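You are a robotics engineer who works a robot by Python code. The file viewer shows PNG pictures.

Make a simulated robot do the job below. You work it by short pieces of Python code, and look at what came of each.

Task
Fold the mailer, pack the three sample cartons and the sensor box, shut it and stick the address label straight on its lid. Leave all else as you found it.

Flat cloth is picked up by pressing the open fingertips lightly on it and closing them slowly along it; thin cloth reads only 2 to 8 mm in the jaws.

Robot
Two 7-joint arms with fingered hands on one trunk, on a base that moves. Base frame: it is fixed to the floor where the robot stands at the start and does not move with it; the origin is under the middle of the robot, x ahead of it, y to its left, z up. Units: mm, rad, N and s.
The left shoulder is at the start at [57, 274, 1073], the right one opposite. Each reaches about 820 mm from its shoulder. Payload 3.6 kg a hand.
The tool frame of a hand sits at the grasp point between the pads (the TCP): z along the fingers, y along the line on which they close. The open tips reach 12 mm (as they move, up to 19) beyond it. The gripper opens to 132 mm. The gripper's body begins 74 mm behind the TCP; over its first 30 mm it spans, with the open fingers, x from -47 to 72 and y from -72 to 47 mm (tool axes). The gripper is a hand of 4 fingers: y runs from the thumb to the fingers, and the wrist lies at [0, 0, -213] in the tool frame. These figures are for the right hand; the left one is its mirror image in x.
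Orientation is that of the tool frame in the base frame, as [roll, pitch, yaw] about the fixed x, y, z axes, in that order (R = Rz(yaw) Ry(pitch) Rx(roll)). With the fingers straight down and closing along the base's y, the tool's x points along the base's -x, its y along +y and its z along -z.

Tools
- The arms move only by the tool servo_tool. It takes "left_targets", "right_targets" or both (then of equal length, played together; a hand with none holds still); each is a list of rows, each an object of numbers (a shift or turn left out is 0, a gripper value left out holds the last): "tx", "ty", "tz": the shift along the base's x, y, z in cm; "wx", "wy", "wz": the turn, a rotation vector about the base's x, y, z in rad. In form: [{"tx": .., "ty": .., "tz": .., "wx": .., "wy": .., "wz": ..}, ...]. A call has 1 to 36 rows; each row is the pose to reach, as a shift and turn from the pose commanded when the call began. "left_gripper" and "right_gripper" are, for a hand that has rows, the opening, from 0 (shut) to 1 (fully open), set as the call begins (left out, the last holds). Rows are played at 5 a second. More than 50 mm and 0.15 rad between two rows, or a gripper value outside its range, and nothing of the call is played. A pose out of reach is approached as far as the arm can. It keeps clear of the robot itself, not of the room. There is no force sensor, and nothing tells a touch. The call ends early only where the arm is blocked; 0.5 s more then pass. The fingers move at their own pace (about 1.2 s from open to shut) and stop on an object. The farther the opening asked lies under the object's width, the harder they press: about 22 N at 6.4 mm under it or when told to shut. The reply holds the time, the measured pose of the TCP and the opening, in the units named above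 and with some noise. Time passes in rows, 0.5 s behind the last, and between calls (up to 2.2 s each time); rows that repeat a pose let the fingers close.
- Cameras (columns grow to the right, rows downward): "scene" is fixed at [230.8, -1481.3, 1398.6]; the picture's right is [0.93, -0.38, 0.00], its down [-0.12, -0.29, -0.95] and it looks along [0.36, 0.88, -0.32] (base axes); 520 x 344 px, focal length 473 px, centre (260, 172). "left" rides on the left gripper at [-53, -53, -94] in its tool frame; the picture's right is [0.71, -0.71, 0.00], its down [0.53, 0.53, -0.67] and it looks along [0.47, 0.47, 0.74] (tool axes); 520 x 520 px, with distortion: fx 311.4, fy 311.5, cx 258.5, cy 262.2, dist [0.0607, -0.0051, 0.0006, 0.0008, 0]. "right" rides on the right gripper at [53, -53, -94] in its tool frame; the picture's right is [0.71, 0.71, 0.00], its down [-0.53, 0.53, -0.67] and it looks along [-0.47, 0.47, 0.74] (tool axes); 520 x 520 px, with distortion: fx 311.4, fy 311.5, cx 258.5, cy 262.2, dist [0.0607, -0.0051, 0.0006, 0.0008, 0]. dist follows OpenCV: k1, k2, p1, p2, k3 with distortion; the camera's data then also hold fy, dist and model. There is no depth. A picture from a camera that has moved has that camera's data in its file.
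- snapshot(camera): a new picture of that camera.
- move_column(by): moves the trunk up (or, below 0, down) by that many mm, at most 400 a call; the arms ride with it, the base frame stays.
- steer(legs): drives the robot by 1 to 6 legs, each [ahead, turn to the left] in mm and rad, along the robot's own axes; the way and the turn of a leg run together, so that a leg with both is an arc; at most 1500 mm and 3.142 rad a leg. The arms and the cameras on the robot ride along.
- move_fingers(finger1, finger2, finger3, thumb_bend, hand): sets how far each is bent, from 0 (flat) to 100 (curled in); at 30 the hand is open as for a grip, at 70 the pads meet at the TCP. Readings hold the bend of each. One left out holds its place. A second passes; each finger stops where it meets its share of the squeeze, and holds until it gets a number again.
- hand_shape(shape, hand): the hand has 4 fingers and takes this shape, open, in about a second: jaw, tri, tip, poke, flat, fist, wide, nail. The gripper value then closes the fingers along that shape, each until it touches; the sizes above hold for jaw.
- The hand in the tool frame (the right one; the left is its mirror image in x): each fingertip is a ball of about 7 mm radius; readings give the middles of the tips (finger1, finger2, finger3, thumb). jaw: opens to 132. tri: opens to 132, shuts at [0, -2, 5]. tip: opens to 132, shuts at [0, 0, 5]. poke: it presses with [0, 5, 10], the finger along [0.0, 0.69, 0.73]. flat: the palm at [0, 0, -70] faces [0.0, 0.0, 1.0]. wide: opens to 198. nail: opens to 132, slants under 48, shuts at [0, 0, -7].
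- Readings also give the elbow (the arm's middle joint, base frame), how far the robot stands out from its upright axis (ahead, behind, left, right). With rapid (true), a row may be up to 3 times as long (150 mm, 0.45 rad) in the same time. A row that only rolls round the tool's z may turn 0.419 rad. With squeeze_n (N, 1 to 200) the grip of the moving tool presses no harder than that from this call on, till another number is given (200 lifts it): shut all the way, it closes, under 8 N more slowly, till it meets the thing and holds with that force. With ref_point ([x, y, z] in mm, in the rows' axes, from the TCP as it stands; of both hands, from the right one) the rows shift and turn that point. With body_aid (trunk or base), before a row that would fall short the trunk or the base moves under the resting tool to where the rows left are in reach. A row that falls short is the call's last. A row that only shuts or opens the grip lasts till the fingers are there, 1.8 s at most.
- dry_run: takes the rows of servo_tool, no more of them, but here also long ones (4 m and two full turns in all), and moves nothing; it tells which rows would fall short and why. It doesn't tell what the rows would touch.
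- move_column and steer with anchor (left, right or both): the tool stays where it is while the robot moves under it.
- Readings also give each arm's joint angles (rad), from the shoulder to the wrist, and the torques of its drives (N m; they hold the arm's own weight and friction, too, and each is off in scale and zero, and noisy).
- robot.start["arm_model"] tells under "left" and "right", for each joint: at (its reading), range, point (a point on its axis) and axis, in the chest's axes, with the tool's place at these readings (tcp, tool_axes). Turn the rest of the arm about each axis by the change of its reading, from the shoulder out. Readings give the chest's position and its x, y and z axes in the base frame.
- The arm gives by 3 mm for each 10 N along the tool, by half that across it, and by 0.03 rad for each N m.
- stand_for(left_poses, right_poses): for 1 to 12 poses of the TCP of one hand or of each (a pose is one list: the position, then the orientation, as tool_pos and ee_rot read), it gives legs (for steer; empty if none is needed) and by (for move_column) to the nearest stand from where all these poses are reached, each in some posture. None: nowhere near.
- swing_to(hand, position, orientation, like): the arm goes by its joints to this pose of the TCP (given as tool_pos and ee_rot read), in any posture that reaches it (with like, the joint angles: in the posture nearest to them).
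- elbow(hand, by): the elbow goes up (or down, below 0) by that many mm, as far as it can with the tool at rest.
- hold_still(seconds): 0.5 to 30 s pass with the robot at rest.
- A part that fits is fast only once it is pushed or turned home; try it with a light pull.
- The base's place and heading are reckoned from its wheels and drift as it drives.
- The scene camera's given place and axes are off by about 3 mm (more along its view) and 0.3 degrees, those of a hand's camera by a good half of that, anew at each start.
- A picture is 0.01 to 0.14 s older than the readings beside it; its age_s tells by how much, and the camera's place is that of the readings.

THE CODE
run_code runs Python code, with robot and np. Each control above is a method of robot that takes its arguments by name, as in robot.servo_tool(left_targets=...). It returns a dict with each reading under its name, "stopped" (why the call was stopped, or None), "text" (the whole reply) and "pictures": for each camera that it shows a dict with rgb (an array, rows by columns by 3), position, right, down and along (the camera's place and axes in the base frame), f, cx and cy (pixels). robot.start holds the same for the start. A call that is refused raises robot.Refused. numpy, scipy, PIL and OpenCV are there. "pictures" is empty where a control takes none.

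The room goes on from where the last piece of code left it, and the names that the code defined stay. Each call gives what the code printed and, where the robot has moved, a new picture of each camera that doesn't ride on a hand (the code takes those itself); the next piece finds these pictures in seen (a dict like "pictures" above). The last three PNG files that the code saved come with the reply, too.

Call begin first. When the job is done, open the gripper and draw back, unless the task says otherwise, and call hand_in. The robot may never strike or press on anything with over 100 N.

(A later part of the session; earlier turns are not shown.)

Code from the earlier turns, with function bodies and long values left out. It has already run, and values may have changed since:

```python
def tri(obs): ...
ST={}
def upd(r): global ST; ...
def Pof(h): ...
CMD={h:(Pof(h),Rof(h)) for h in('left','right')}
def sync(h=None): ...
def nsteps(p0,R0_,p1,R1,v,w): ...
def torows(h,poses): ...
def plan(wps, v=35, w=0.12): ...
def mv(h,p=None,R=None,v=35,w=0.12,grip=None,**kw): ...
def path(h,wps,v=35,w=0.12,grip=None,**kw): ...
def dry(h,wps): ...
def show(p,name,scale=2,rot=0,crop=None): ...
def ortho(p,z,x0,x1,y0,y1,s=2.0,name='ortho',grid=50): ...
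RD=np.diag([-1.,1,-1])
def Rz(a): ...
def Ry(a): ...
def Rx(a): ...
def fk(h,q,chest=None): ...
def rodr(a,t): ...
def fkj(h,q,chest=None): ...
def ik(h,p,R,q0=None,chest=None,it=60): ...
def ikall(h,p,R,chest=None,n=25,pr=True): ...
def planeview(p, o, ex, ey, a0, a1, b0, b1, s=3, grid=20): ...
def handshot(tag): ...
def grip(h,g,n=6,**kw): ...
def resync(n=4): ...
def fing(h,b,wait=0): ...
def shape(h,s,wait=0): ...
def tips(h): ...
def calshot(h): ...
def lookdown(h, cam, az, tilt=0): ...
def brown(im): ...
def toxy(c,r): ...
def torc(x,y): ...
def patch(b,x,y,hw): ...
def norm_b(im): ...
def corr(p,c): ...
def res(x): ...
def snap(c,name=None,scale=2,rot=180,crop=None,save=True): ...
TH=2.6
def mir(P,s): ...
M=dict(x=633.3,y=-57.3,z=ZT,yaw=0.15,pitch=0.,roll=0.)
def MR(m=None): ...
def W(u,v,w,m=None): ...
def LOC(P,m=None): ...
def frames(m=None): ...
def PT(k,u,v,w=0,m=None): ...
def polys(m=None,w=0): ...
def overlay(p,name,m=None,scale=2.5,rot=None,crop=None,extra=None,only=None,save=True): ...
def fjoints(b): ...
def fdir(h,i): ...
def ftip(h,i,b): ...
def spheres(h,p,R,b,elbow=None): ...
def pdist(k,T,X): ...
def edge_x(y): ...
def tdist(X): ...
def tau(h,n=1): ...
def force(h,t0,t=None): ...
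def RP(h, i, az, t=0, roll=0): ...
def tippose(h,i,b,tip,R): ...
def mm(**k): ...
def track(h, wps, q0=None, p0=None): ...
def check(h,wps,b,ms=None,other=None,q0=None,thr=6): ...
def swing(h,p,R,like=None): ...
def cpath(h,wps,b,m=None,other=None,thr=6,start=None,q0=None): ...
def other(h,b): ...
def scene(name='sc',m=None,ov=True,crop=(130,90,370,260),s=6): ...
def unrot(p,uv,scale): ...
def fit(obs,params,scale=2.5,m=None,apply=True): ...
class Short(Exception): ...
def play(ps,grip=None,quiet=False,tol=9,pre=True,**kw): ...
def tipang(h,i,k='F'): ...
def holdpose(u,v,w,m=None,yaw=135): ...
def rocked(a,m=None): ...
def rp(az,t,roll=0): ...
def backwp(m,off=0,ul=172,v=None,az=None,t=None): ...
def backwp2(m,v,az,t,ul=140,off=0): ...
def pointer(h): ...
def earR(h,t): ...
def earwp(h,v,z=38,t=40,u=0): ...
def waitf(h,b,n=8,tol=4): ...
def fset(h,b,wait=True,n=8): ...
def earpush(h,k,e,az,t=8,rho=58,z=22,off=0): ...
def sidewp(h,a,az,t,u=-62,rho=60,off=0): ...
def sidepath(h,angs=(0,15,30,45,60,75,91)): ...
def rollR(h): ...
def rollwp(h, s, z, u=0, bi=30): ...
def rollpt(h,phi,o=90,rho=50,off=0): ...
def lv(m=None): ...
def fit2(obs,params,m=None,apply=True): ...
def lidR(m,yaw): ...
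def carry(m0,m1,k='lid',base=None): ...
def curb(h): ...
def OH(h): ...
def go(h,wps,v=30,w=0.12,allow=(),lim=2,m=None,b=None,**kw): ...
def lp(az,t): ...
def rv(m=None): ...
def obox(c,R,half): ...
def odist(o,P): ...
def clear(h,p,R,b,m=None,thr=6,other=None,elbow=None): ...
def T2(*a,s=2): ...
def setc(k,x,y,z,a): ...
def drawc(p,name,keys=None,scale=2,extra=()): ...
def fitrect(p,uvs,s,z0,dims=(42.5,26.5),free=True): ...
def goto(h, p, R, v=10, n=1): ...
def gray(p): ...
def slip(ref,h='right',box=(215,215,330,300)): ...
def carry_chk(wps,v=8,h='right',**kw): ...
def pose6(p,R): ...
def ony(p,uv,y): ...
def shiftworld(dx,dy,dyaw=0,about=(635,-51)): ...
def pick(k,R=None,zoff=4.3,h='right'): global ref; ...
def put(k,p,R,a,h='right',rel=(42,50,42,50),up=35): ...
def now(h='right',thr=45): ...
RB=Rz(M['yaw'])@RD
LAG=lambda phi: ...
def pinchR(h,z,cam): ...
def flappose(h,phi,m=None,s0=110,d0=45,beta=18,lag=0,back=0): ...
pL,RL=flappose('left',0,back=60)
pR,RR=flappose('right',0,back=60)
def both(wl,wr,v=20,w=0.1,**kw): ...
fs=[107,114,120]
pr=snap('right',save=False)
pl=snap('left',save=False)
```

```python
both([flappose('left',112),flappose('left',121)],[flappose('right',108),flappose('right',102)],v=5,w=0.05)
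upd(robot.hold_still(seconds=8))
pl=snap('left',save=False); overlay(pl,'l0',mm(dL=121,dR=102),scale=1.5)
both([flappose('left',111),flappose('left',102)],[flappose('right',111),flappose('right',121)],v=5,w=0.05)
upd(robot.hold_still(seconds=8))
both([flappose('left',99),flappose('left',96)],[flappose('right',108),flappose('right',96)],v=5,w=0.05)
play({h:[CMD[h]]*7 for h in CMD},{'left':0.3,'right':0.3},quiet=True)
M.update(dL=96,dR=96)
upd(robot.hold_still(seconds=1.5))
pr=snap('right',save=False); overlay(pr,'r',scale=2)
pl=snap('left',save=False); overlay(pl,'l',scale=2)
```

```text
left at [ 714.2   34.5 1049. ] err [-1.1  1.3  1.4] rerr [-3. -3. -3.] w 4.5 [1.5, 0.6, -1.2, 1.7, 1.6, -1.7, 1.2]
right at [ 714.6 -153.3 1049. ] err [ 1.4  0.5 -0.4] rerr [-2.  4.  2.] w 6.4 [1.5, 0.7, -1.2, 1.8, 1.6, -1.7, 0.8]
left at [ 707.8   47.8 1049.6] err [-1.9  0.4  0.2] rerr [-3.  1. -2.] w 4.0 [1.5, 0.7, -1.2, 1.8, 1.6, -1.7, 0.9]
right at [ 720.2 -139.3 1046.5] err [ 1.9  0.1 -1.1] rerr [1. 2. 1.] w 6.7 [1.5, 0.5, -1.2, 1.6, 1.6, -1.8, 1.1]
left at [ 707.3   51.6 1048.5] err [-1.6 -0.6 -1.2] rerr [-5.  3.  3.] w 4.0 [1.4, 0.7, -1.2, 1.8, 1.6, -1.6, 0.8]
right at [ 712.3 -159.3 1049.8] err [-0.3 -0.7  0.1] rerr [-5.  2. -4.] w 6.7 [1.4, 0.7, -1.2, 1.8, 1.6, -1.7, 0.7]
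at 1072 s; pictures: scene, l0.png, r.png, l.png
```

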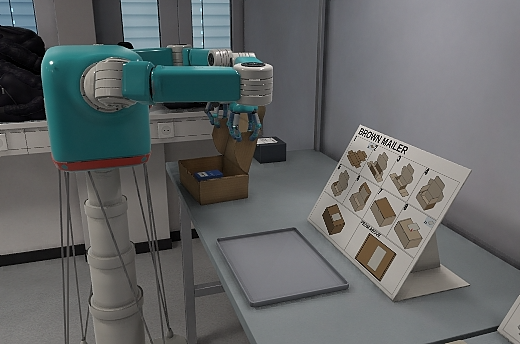

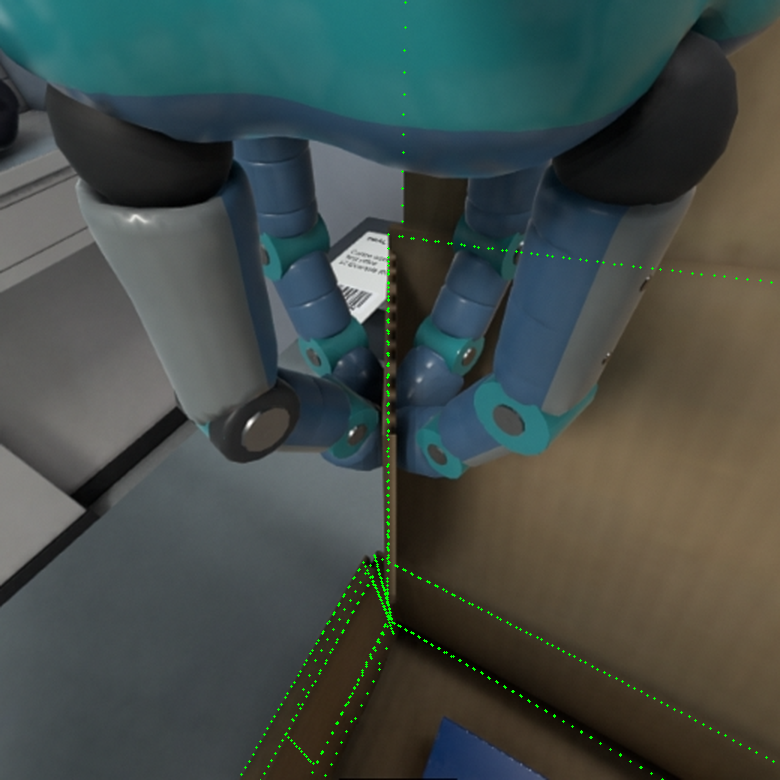

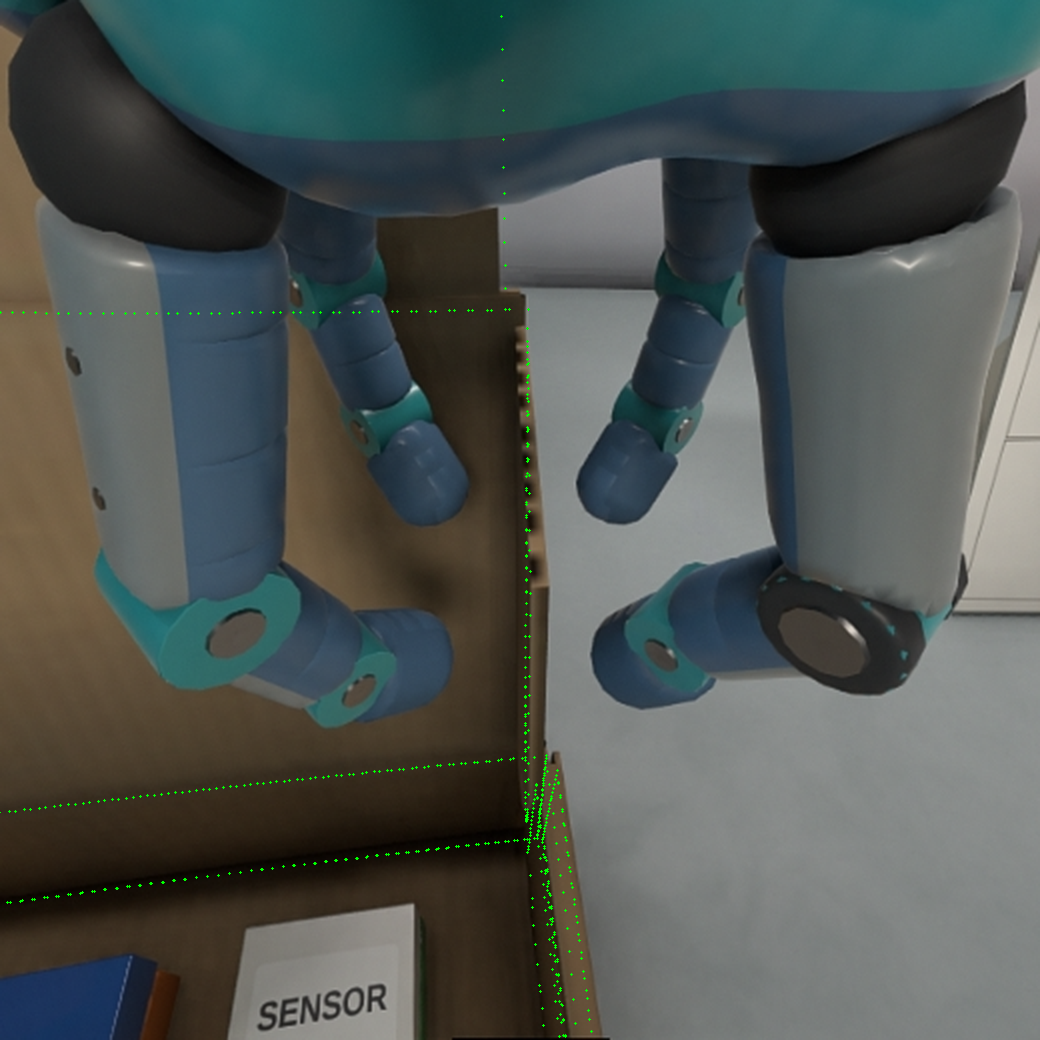

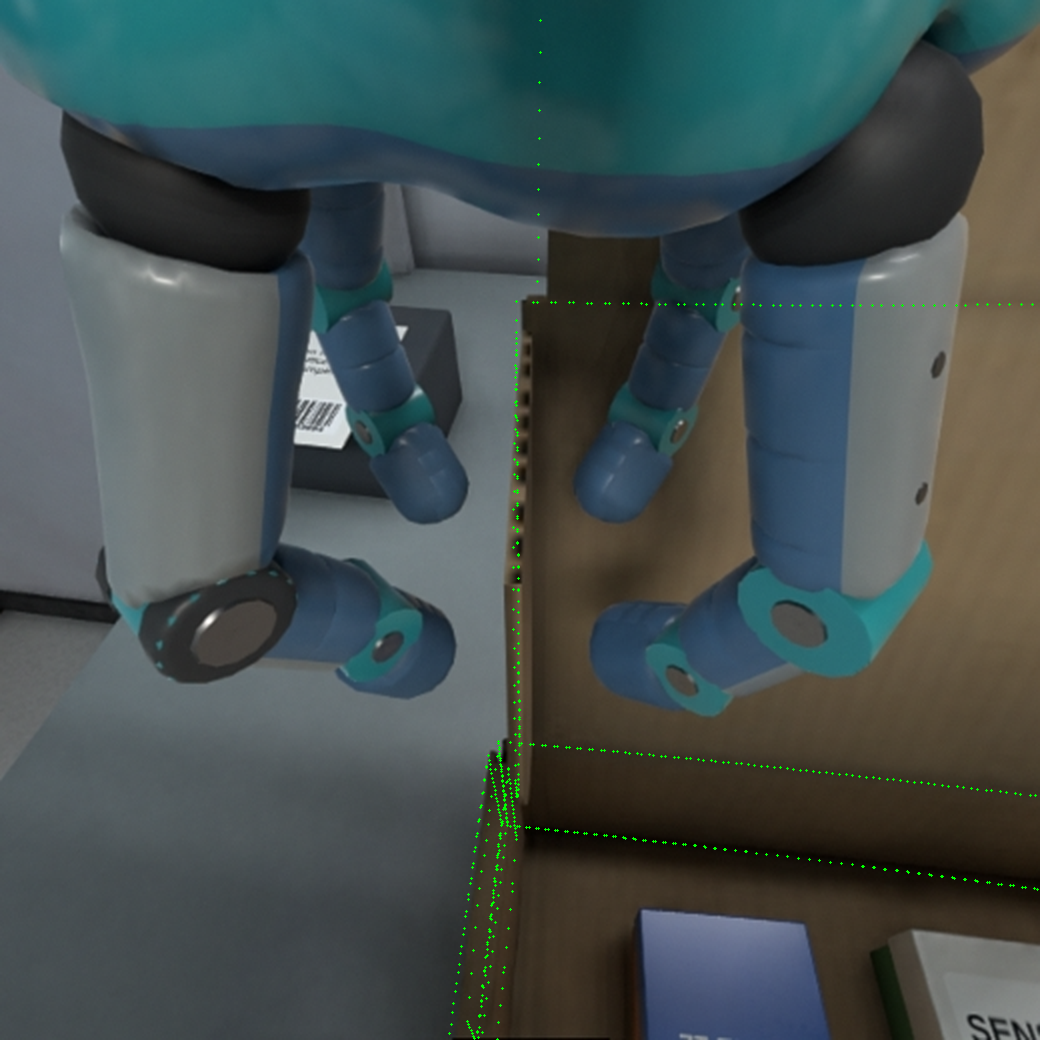

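```python
both([flappose('left',96,back=45)],[flappose('right',96,back=45)],v=12)
pl_,Rl_=lookdown('left',(560,130,1190),-50,-8); pr_,Rr_=lookdown('right',(560,-240,1190),50,-8)
print(pl_,pr_)
pL,RL=CMD['left']; pR,RR=CMD['right']
go('left',[(pL+[-40,40,20],RL),(pl_,Rl_)],v=30)
go('right',[(pR+[-40,-40,20],RR),(pr_,Rr_)],v=30)
grip('left',0.9); grip('right',0.9)
pr=snap('right',save=False); overlay(pr,'r',scale=2.5)
pl=snap('left',save=False); overlay(pl,'l',scale=2.5)
```

```text
left at [ 708.    50.7 1094. ] err [-1.4 -0.1 -0.6] rerr [ 2. -1.  1.] w 40.7 [1.5, 0.7, -1.1, 1.8, 1.7, -1.7, 0.8]
right at [ 715.4 -156.9 1094.6] err [ 2.4  0.2 -0. ] rerr [-3.  4.  2.] w 39.3 [1.5, 0.7, -1.1, 1.8, 1.7, -1.7, 0.7]
[ 615.    62.1 1108.6] [ 614.9 -170.9 1106.2]
clear: {} ik err [0, 0]
left at [ 615.    61.8 1106.7] err [ 0.  -0.3 -1.9] rerr [ 3. -4. -1.] w 40.7 [1.4, 0.9, -1.0, 2.3, 1.7, -1.6, 0.1]
clear: {} ik err [0, 0]
right at [ 617.9 -171.  1106.8] err [ 3.  -0.1  0.6] rerr [-3. -2. -0.] w 39.3 [1.4, 0.8, -1.0, 2.3, 1.6, -1.7, 0.1]
at 1083 s; pictures: scene, r.png, l.png
```

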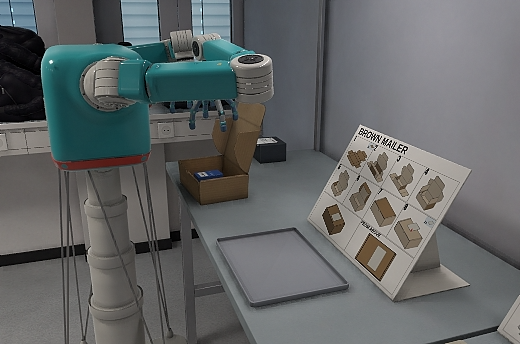

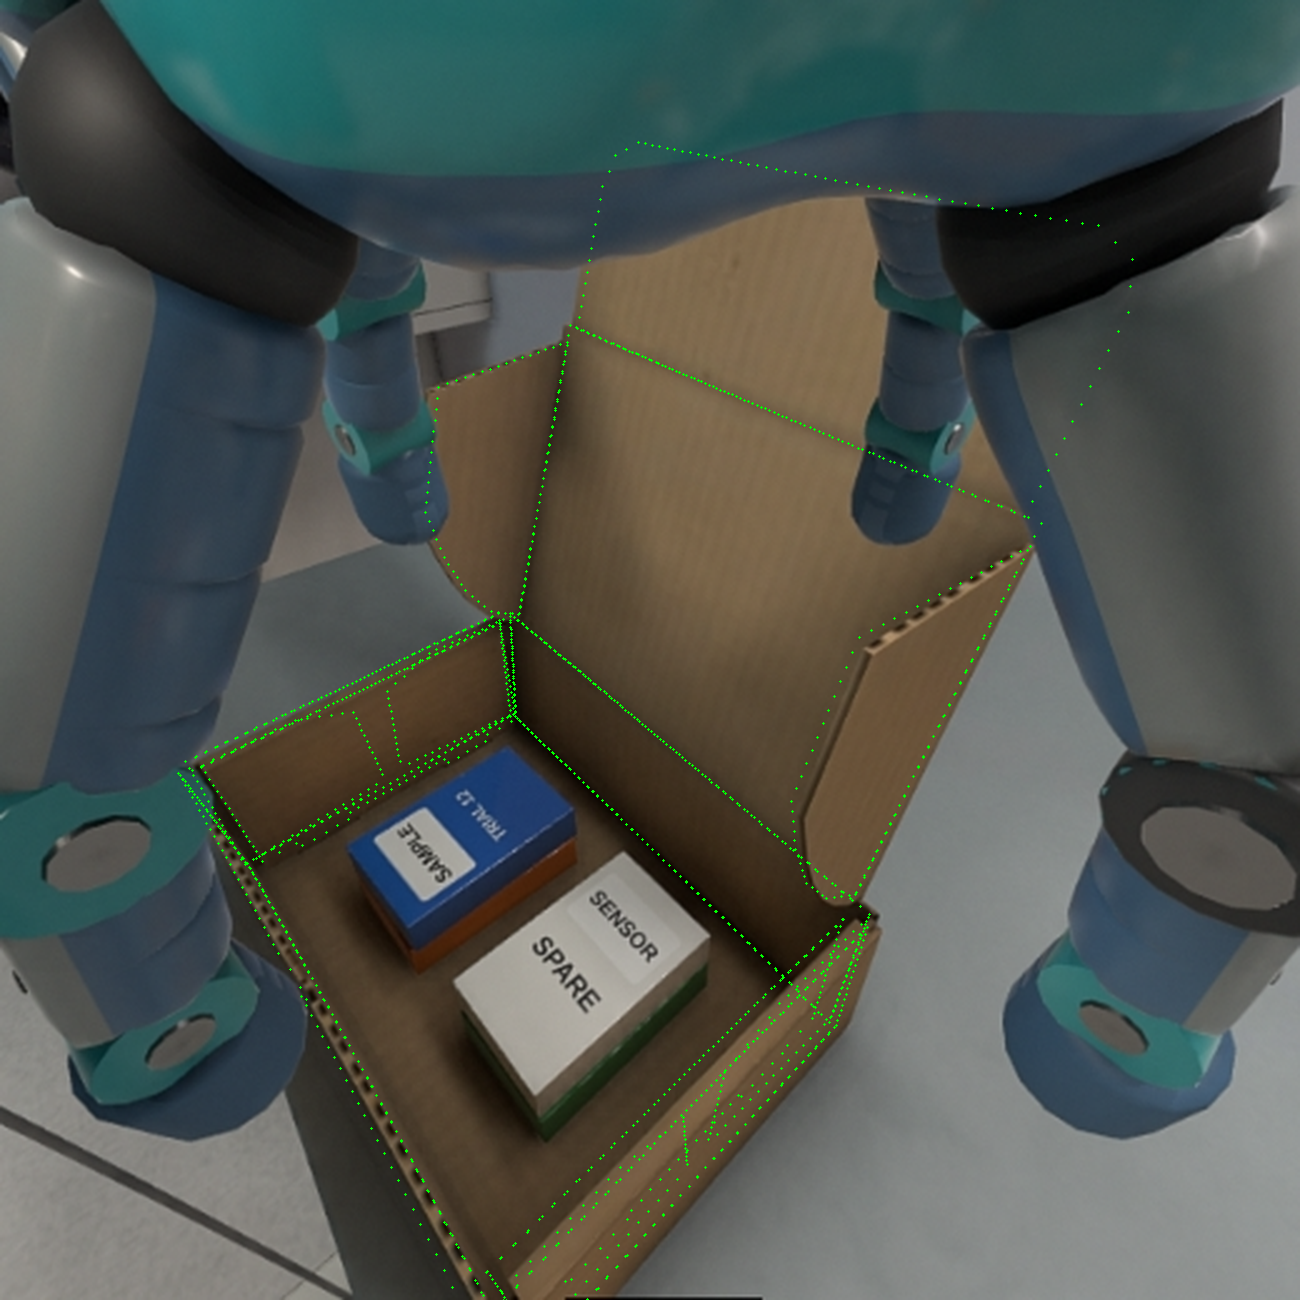

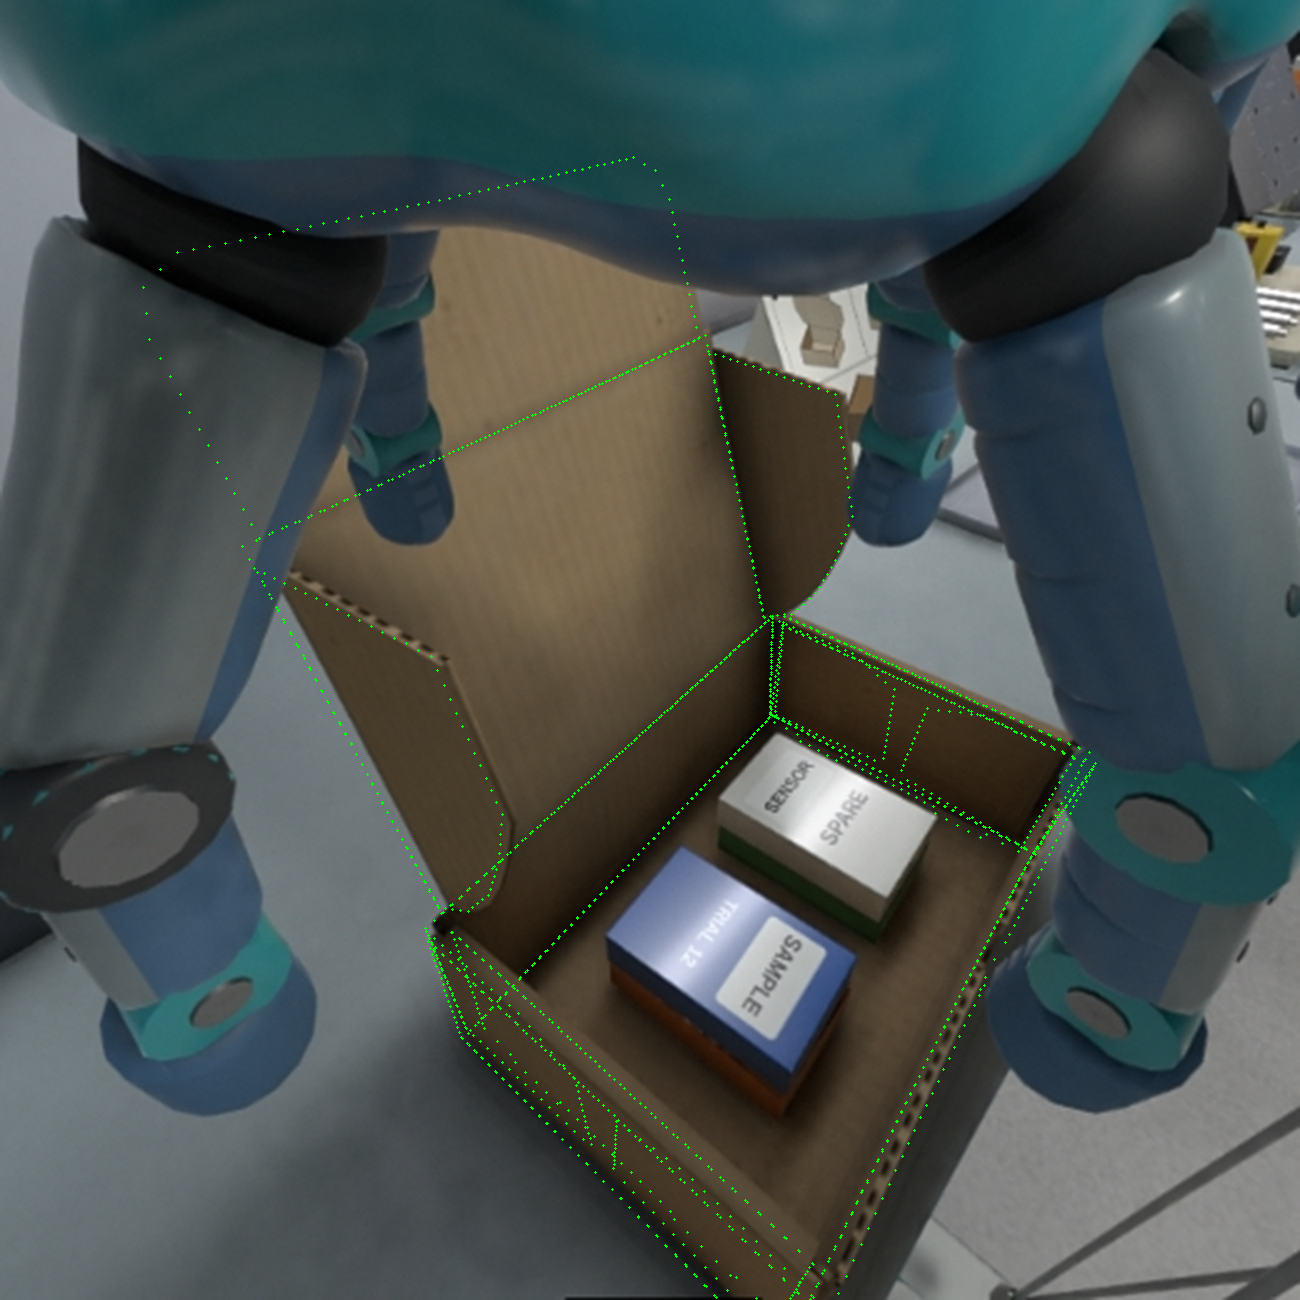

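```python
def T(a,b): 
    X,e=tri([(pr,unrot(pr,a,2.5)),(pl,unrot(pl,b,2.5))]); return X
for n,a,b in [('dR tip',(868,652),(846,395)),('dR root',(1029,549),(712,349)),('dL tip',(427,392),(449,661)),('dL root',(563,343),(293,575)),('dR low',(805,815),(853,515)),('white FR',(537,1096),(937,816)),('white FL',(454,982),(885,897)),('blue FL',(348,845),(792,1074))]:
    X=T(a,b); print(n,np.round(X,1),np.round(LOC(X),1))
obs=[(pr,'dR',272,-175.8,(866,651)),(pl,'dR',272,-175.8,(846,395)),(pr,'dR',294,-110.3,(1027,548)),(pl,'dR',294,-110.3,(712,349)),(pr,'dL',272,175.8,(428,393)),(pl,'dL',272,175.8,(451,660)),(pr,'dL',294,110.3,(563,343)),(pl,'dL',294,110.3,(295,574)),(pr,'dR',219,-175.8,(803,815)),(pl,'dL',219,175.8,(516,825)),
(pr,'B',151.7,-117.7,(873,908)),(pl,'B',151.7,117.7,(438,916)),(pl,'F',-150.7,-117.7,(1080,745)),(pr,'F',-150.7,117.7,(187,771)),(pr,'base',76.7,113,(516,718)),(pl,'base',76.7,-113,(773,714))]
m=fit(obs,['x','y','yaw','lid','dL','dR','F','B'],2.5)
overlay(pr,'r',scale=2.5);overlay(pl,'l',scale=2.5)
```

```text
dR tip [ 694.2 -161.5 1059.9] [  57.3 -108.   207.2]
dR root [ 763.6 -163.4 1061.7] [ 126.6 -111.2  209. ]
dL tip [ 687.3   48.4 1060.9] [ 54.1 102.  208.1]
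dL root [ 753.8   52.  1061.5] [120.7 104.4 208.8]
dR low [ 681.  -161.8 1008.1] [  44.1 -108.1  155.4]
white FR [ 599.8 -130.7  892.8] [-36.5 -75.6  40.1]
white FL [598.1 -77.1 892.4] [-37.3 -22.   39.7]
blue FL [592.2   7.6 892.8] [-41.7  62.9  40.1]
{'x': 633.3, 'y': -59.4, 'yaw': 2.0, 'lid': -9.3, 'dL': 92.7, 'dR': 94.5, 'F': 90.5, 'B': 82.9} res [ 0.2 -1.   0.2 -0.2 -1.8  0.4 -0.9  0.2  0.6 -0.7 -0.5 -2.6  0.7 -0.5  6.7  3.3  0.7 -0.3 -0.6  1.2 -2.6 -4.1  0.4 -3.6 -0.6 -0.8 -1.9 -2.3 -0.7 -3.   1.8
 -1.1]
at 1083 s; pictures: r.png, l.png
```

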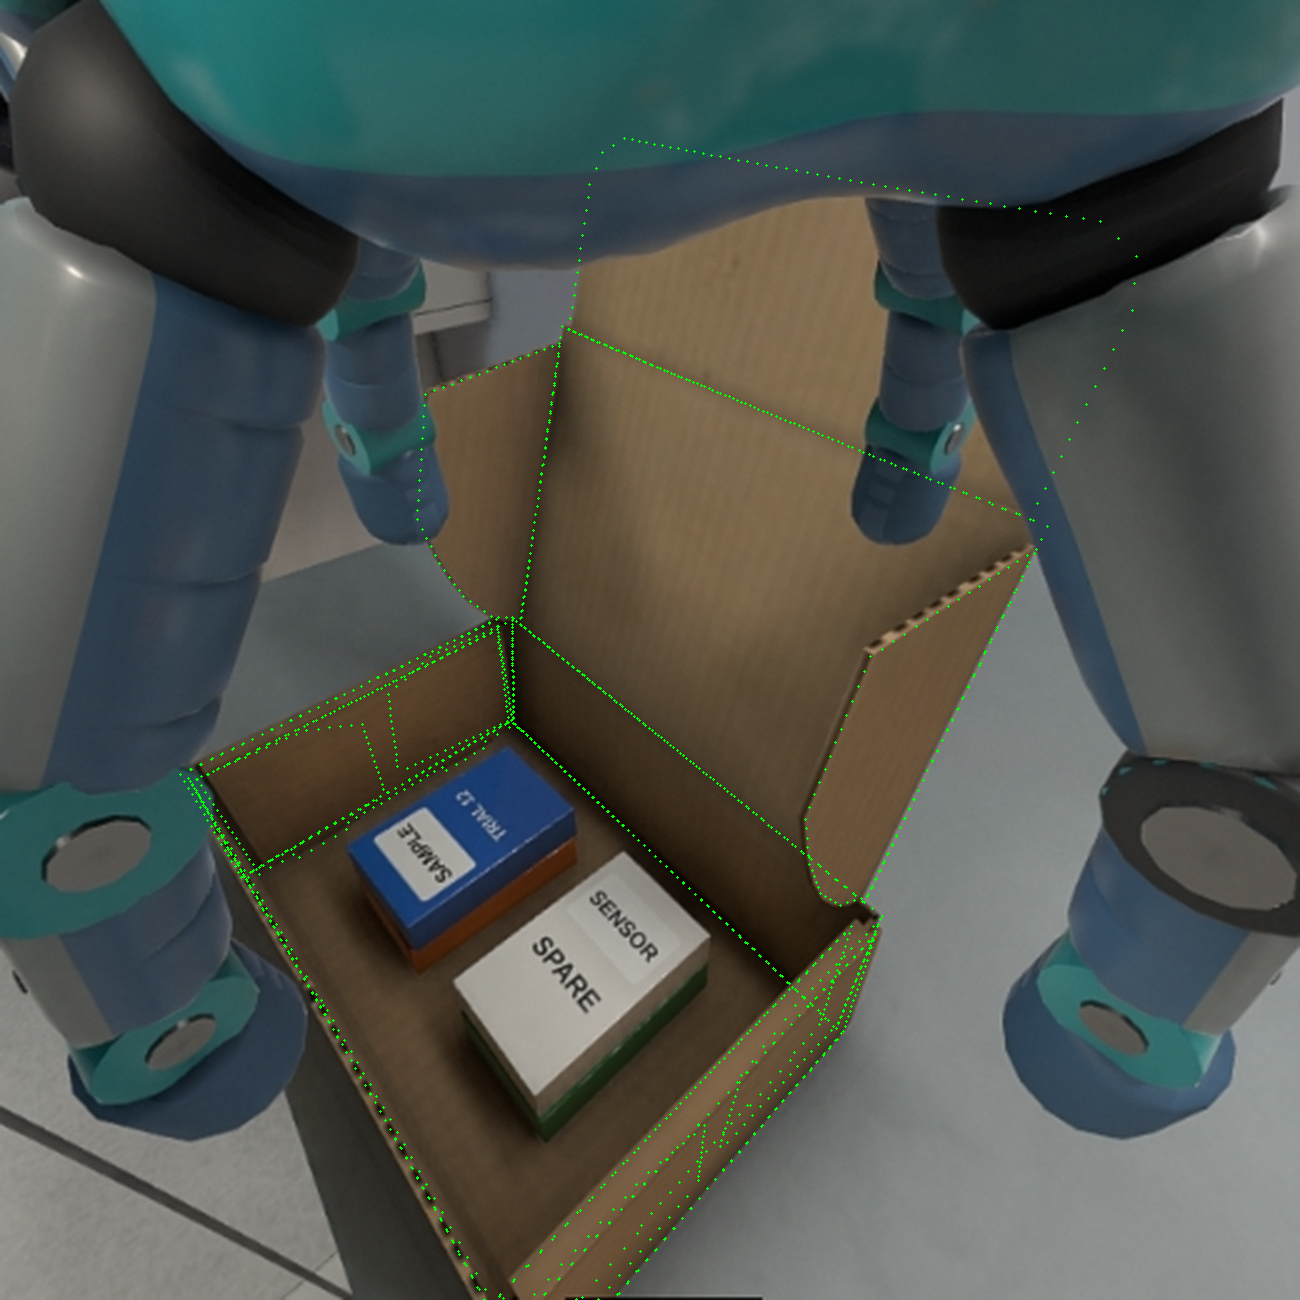

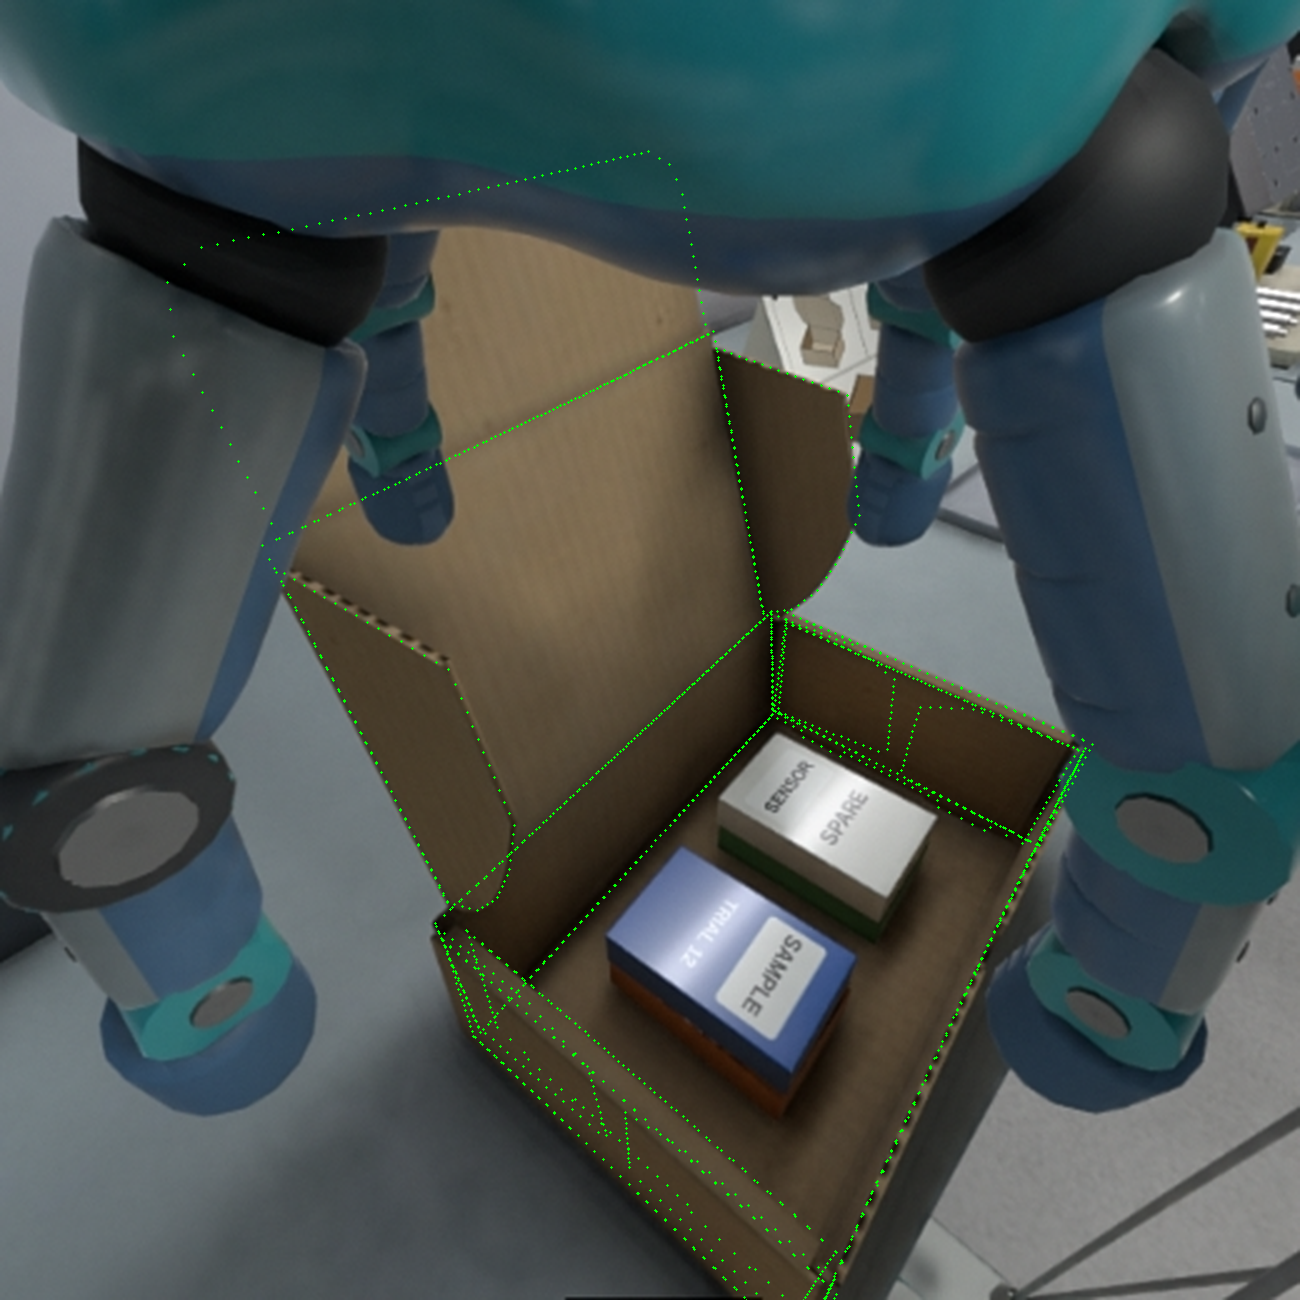

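```python
M.update(x=635,y=-58.5,yaw=2.2,F=88,B=85,lid=-12.5,dL=93,dR=94)
r=upd(robot.steer(legs=[[-40,0]])); print(r['stopped'],ST['robot x, y, heading']); resync()
def tuckpose(phi,m=None,b0=50,v0=-20,beta=22,back=0):
    m1=dict(m or M); m1['tuck']=phi
    tip=PT('tuck',301+b0,v0,-TH/2,m1); Rf=frames(m1)['tuck'][0]
    z=-(np.cos(np.radians(beta))*Rf[:,0]-np.sin(np.radians(beta))*Rf[:,1])
    return tip-(5+back)*z,pinchR('right',z,-Rf[:,1])
phis=[0,30,60,85]
wps=[tuckpose(0,back=50)]+[tuckpose(f) for f in phis]+[tuckpose(60,back=50)]
check('right',wps,[70]*4,[mm(tuck=f) for f in [0]+phis+[60]],thr=15)
print([np.round(p-213*R[:,2]) for p,R in wps],ST['chest position'])
pr=snap('right',save=False); overlay(pr,'r',scale=2)
```

```text
None [258.7, -54.5, -0.002]
left shift [-41.9   0.   -1.3] sd [0. 0. 0.]
right shift [-37.3   0.3  -1.1] sd [0. 0. 0.]
0 [ 794.9  -93.  1164.9] e0 [1.7, 0.4, -1.1, 0.6, 2.0, -1.8, -1.6] []
1 [ 780.3  -74.8 1120.6] e0 [1.6, 0.4, -1.1, 0.8, 2.0, -1.7, -1.5] ['tuck/f1.3 -4']
2 [ 752.1  -75.9 1121.9] e0 [1.6, 0.7, -1.2, 1.6, 1.6, -1.2, -1.2] ['tuck/f2.3 -4']
3 [ 727.   -76.9 1108.8] e0 [1.5, 0.8, -1.3, 2.1, 0.8, -1.1, -0.7] ['tuck/f3.3 -4']
4 [ 713.4  -77.4 1089.5] e0 [1.4, 0.7, -1.5, 2.3, 0.1, -1.4, -0.5] ['tuck/f0.3 -4']
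5 [ 696.4  -96.8 1143. ] e0 [1.6, 0.9, -1.3, 2.3, 0.9, -1.2, -0.7] []
[array([ 857., -170., 1353.]), array([ 843., -152., 1309.]), array([ 712., -157., 1315.]), array([ 597., -162., 1254.]), array([ 534., -164., 1165.]), array([ 566., -182., 1289.])] [262.0, -53.8, 1235.3]
at 1086 s; pictures: scene, r.png
```

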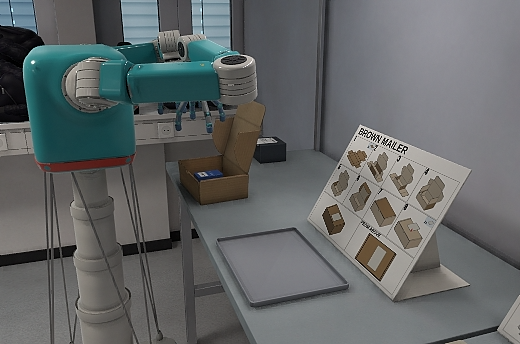

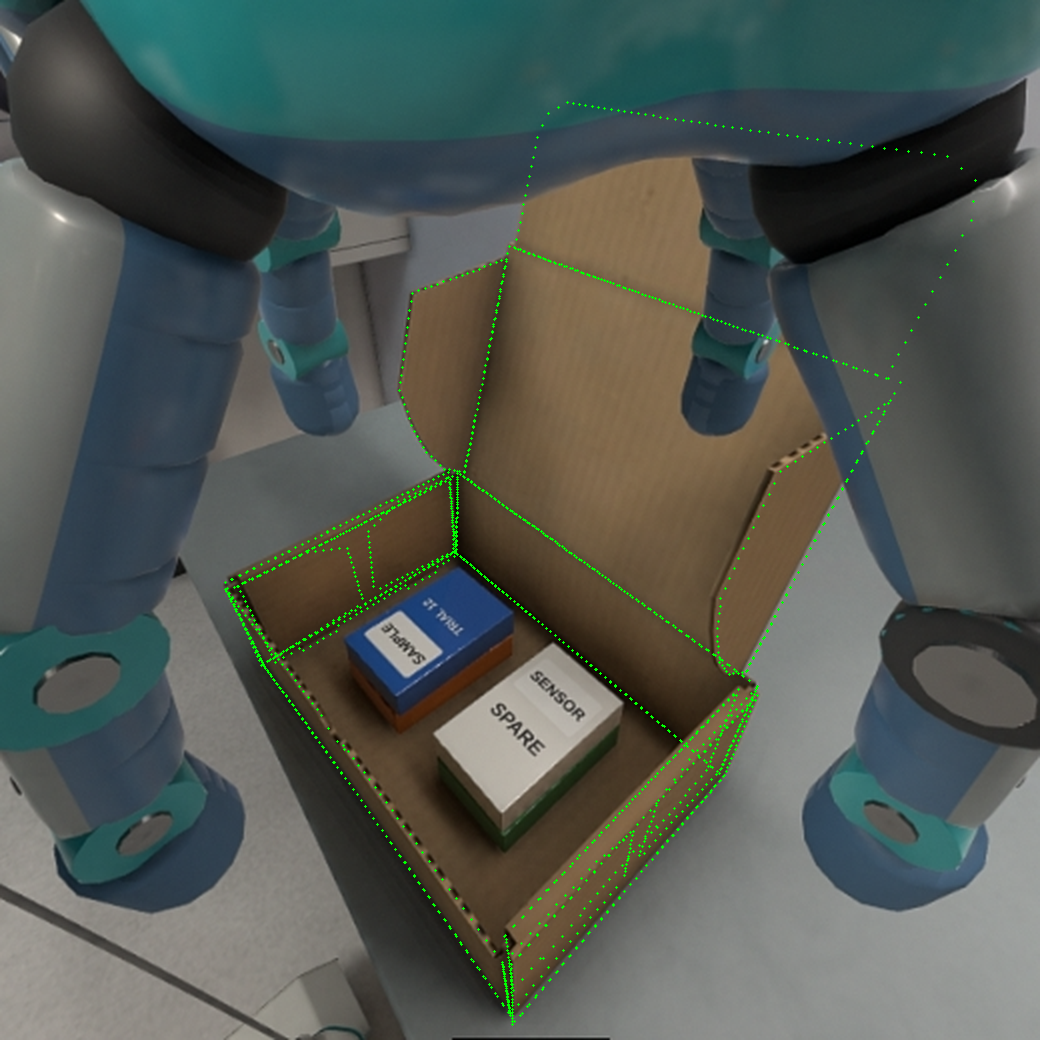

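```python
grip('right',0.4)
VL2=lookdown('left',(690,340,1090),-90,-18)
go('left',[((600,170,1090),CMD['left'][1]),VL2],v=35)
shape('left','wide',0.5)
pR,RR=tuckpose(0,back=42)
go('right',[((650,-150,1180),Rz(20)@RD),(pR+[-25,-10,25],RR),(pR,RR)],v=30)
pr=snap('right',save=False); overlay(pr,'r',scale=2)
pl=snap('left',save=False); overlay(pl,'l',scale=2)
```

```text
clear: {} ik err [0, 0]
left at [ 690.1  241.  1025.4] err [1.7 1.2 0.4] rerr [-2. -4. -2.] w 117.8 [0.9, 1.3, -0.9, 1.9, 1.7, -1.4, -1.6]
clear: {} ik err [0, 0, 0]
right at [ 792.7  -90.6 1159.8] err [ 0.1 -0.5  2. ] rerr [3. 0. 1.] w 53.2 [1.6, 0.3, -1.0, 0.7, 1.9, -1.8, -1.6]
at 1096 s; pictures: scene, r.png, l.png
```

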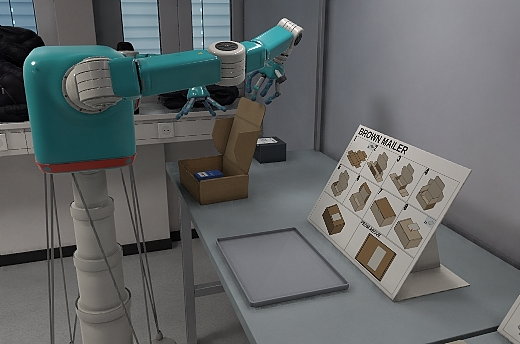

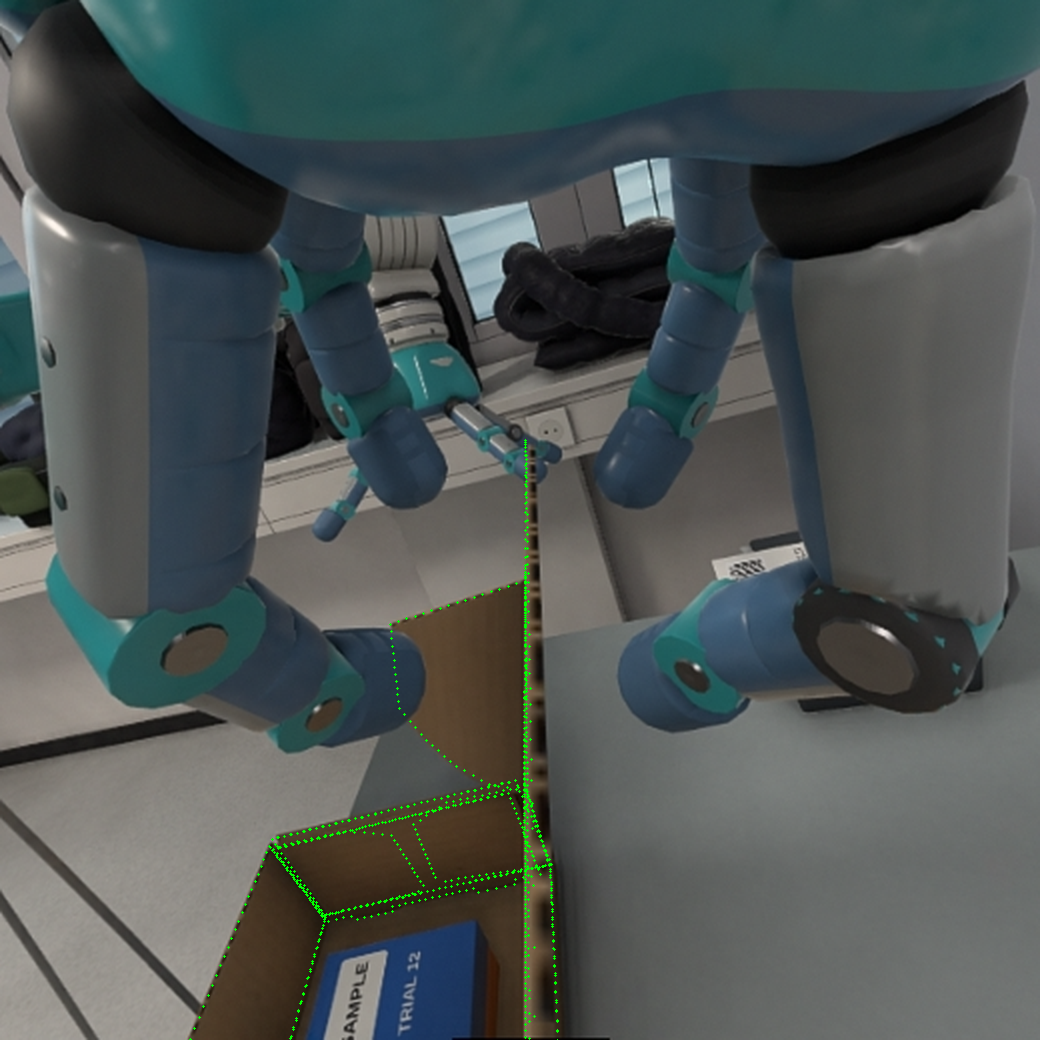

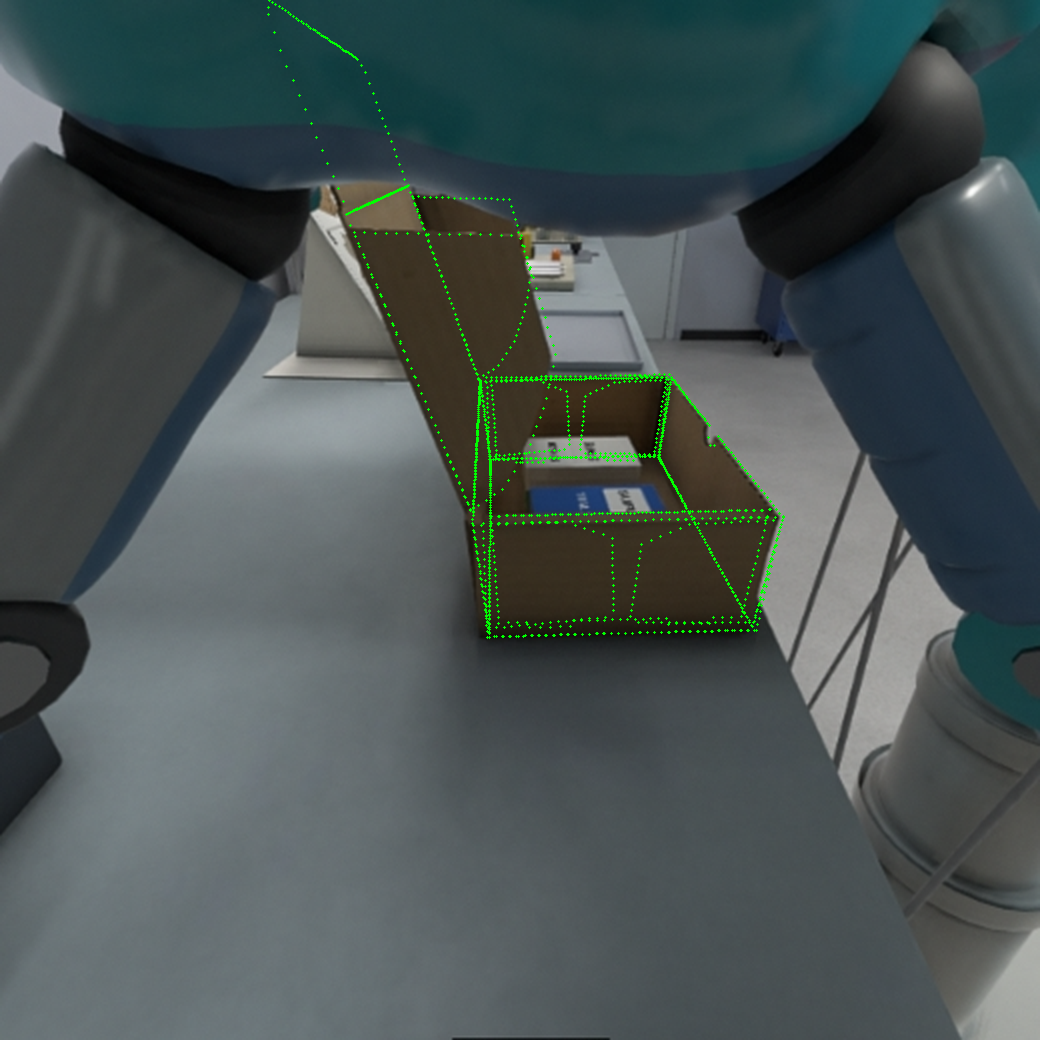

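```python
M.update(x=636,lid=-12.8)
path('right',[tuckpose(0)],v=10)
e0=Pof('right')-CMD['right'][0]
t0=tau('right',3)
grip('right',0.0,n=9,squeeze_n=200); print(ST['right_grip_width'])
dn=-frames()['lid'][0][:,0]
def tp(f,k=0.8,**kw): p,R=tuckpose(f,**kw); return p+dn*k,R
path('right',[tp(f) for f in (9,18,27,36,45)],v=8,w=0.08)
M['tuck']=45
print('F',np.round(force('right',t0),1))
pl=snap('left',save=False); overlay(pl,'l',scale=2)
pr=snap('right',save=False); overlay(pr,'r',scale=2)
```

```text
right at [ 781.9  -73.  1118.2] err [-0.4  1.8 -2.1] rerr [ 2. -2. -1.] w 53.2 [1.6, 0.4, -1.1, 0.8, 1.9, -1.7, -1.5]
5.4
right at [ 740.2  -74.3 1118.9] err [-0.2  2.1  2.8] rerr [ 9. -1.  3.] w 5.4 [1.5, 0.7, -1.1, 1.9, 1.3, -1.2, -1.0]
F [-5.5 -3.   8.9]
at 1105 s; pictures: scene, l.png, r.png
```

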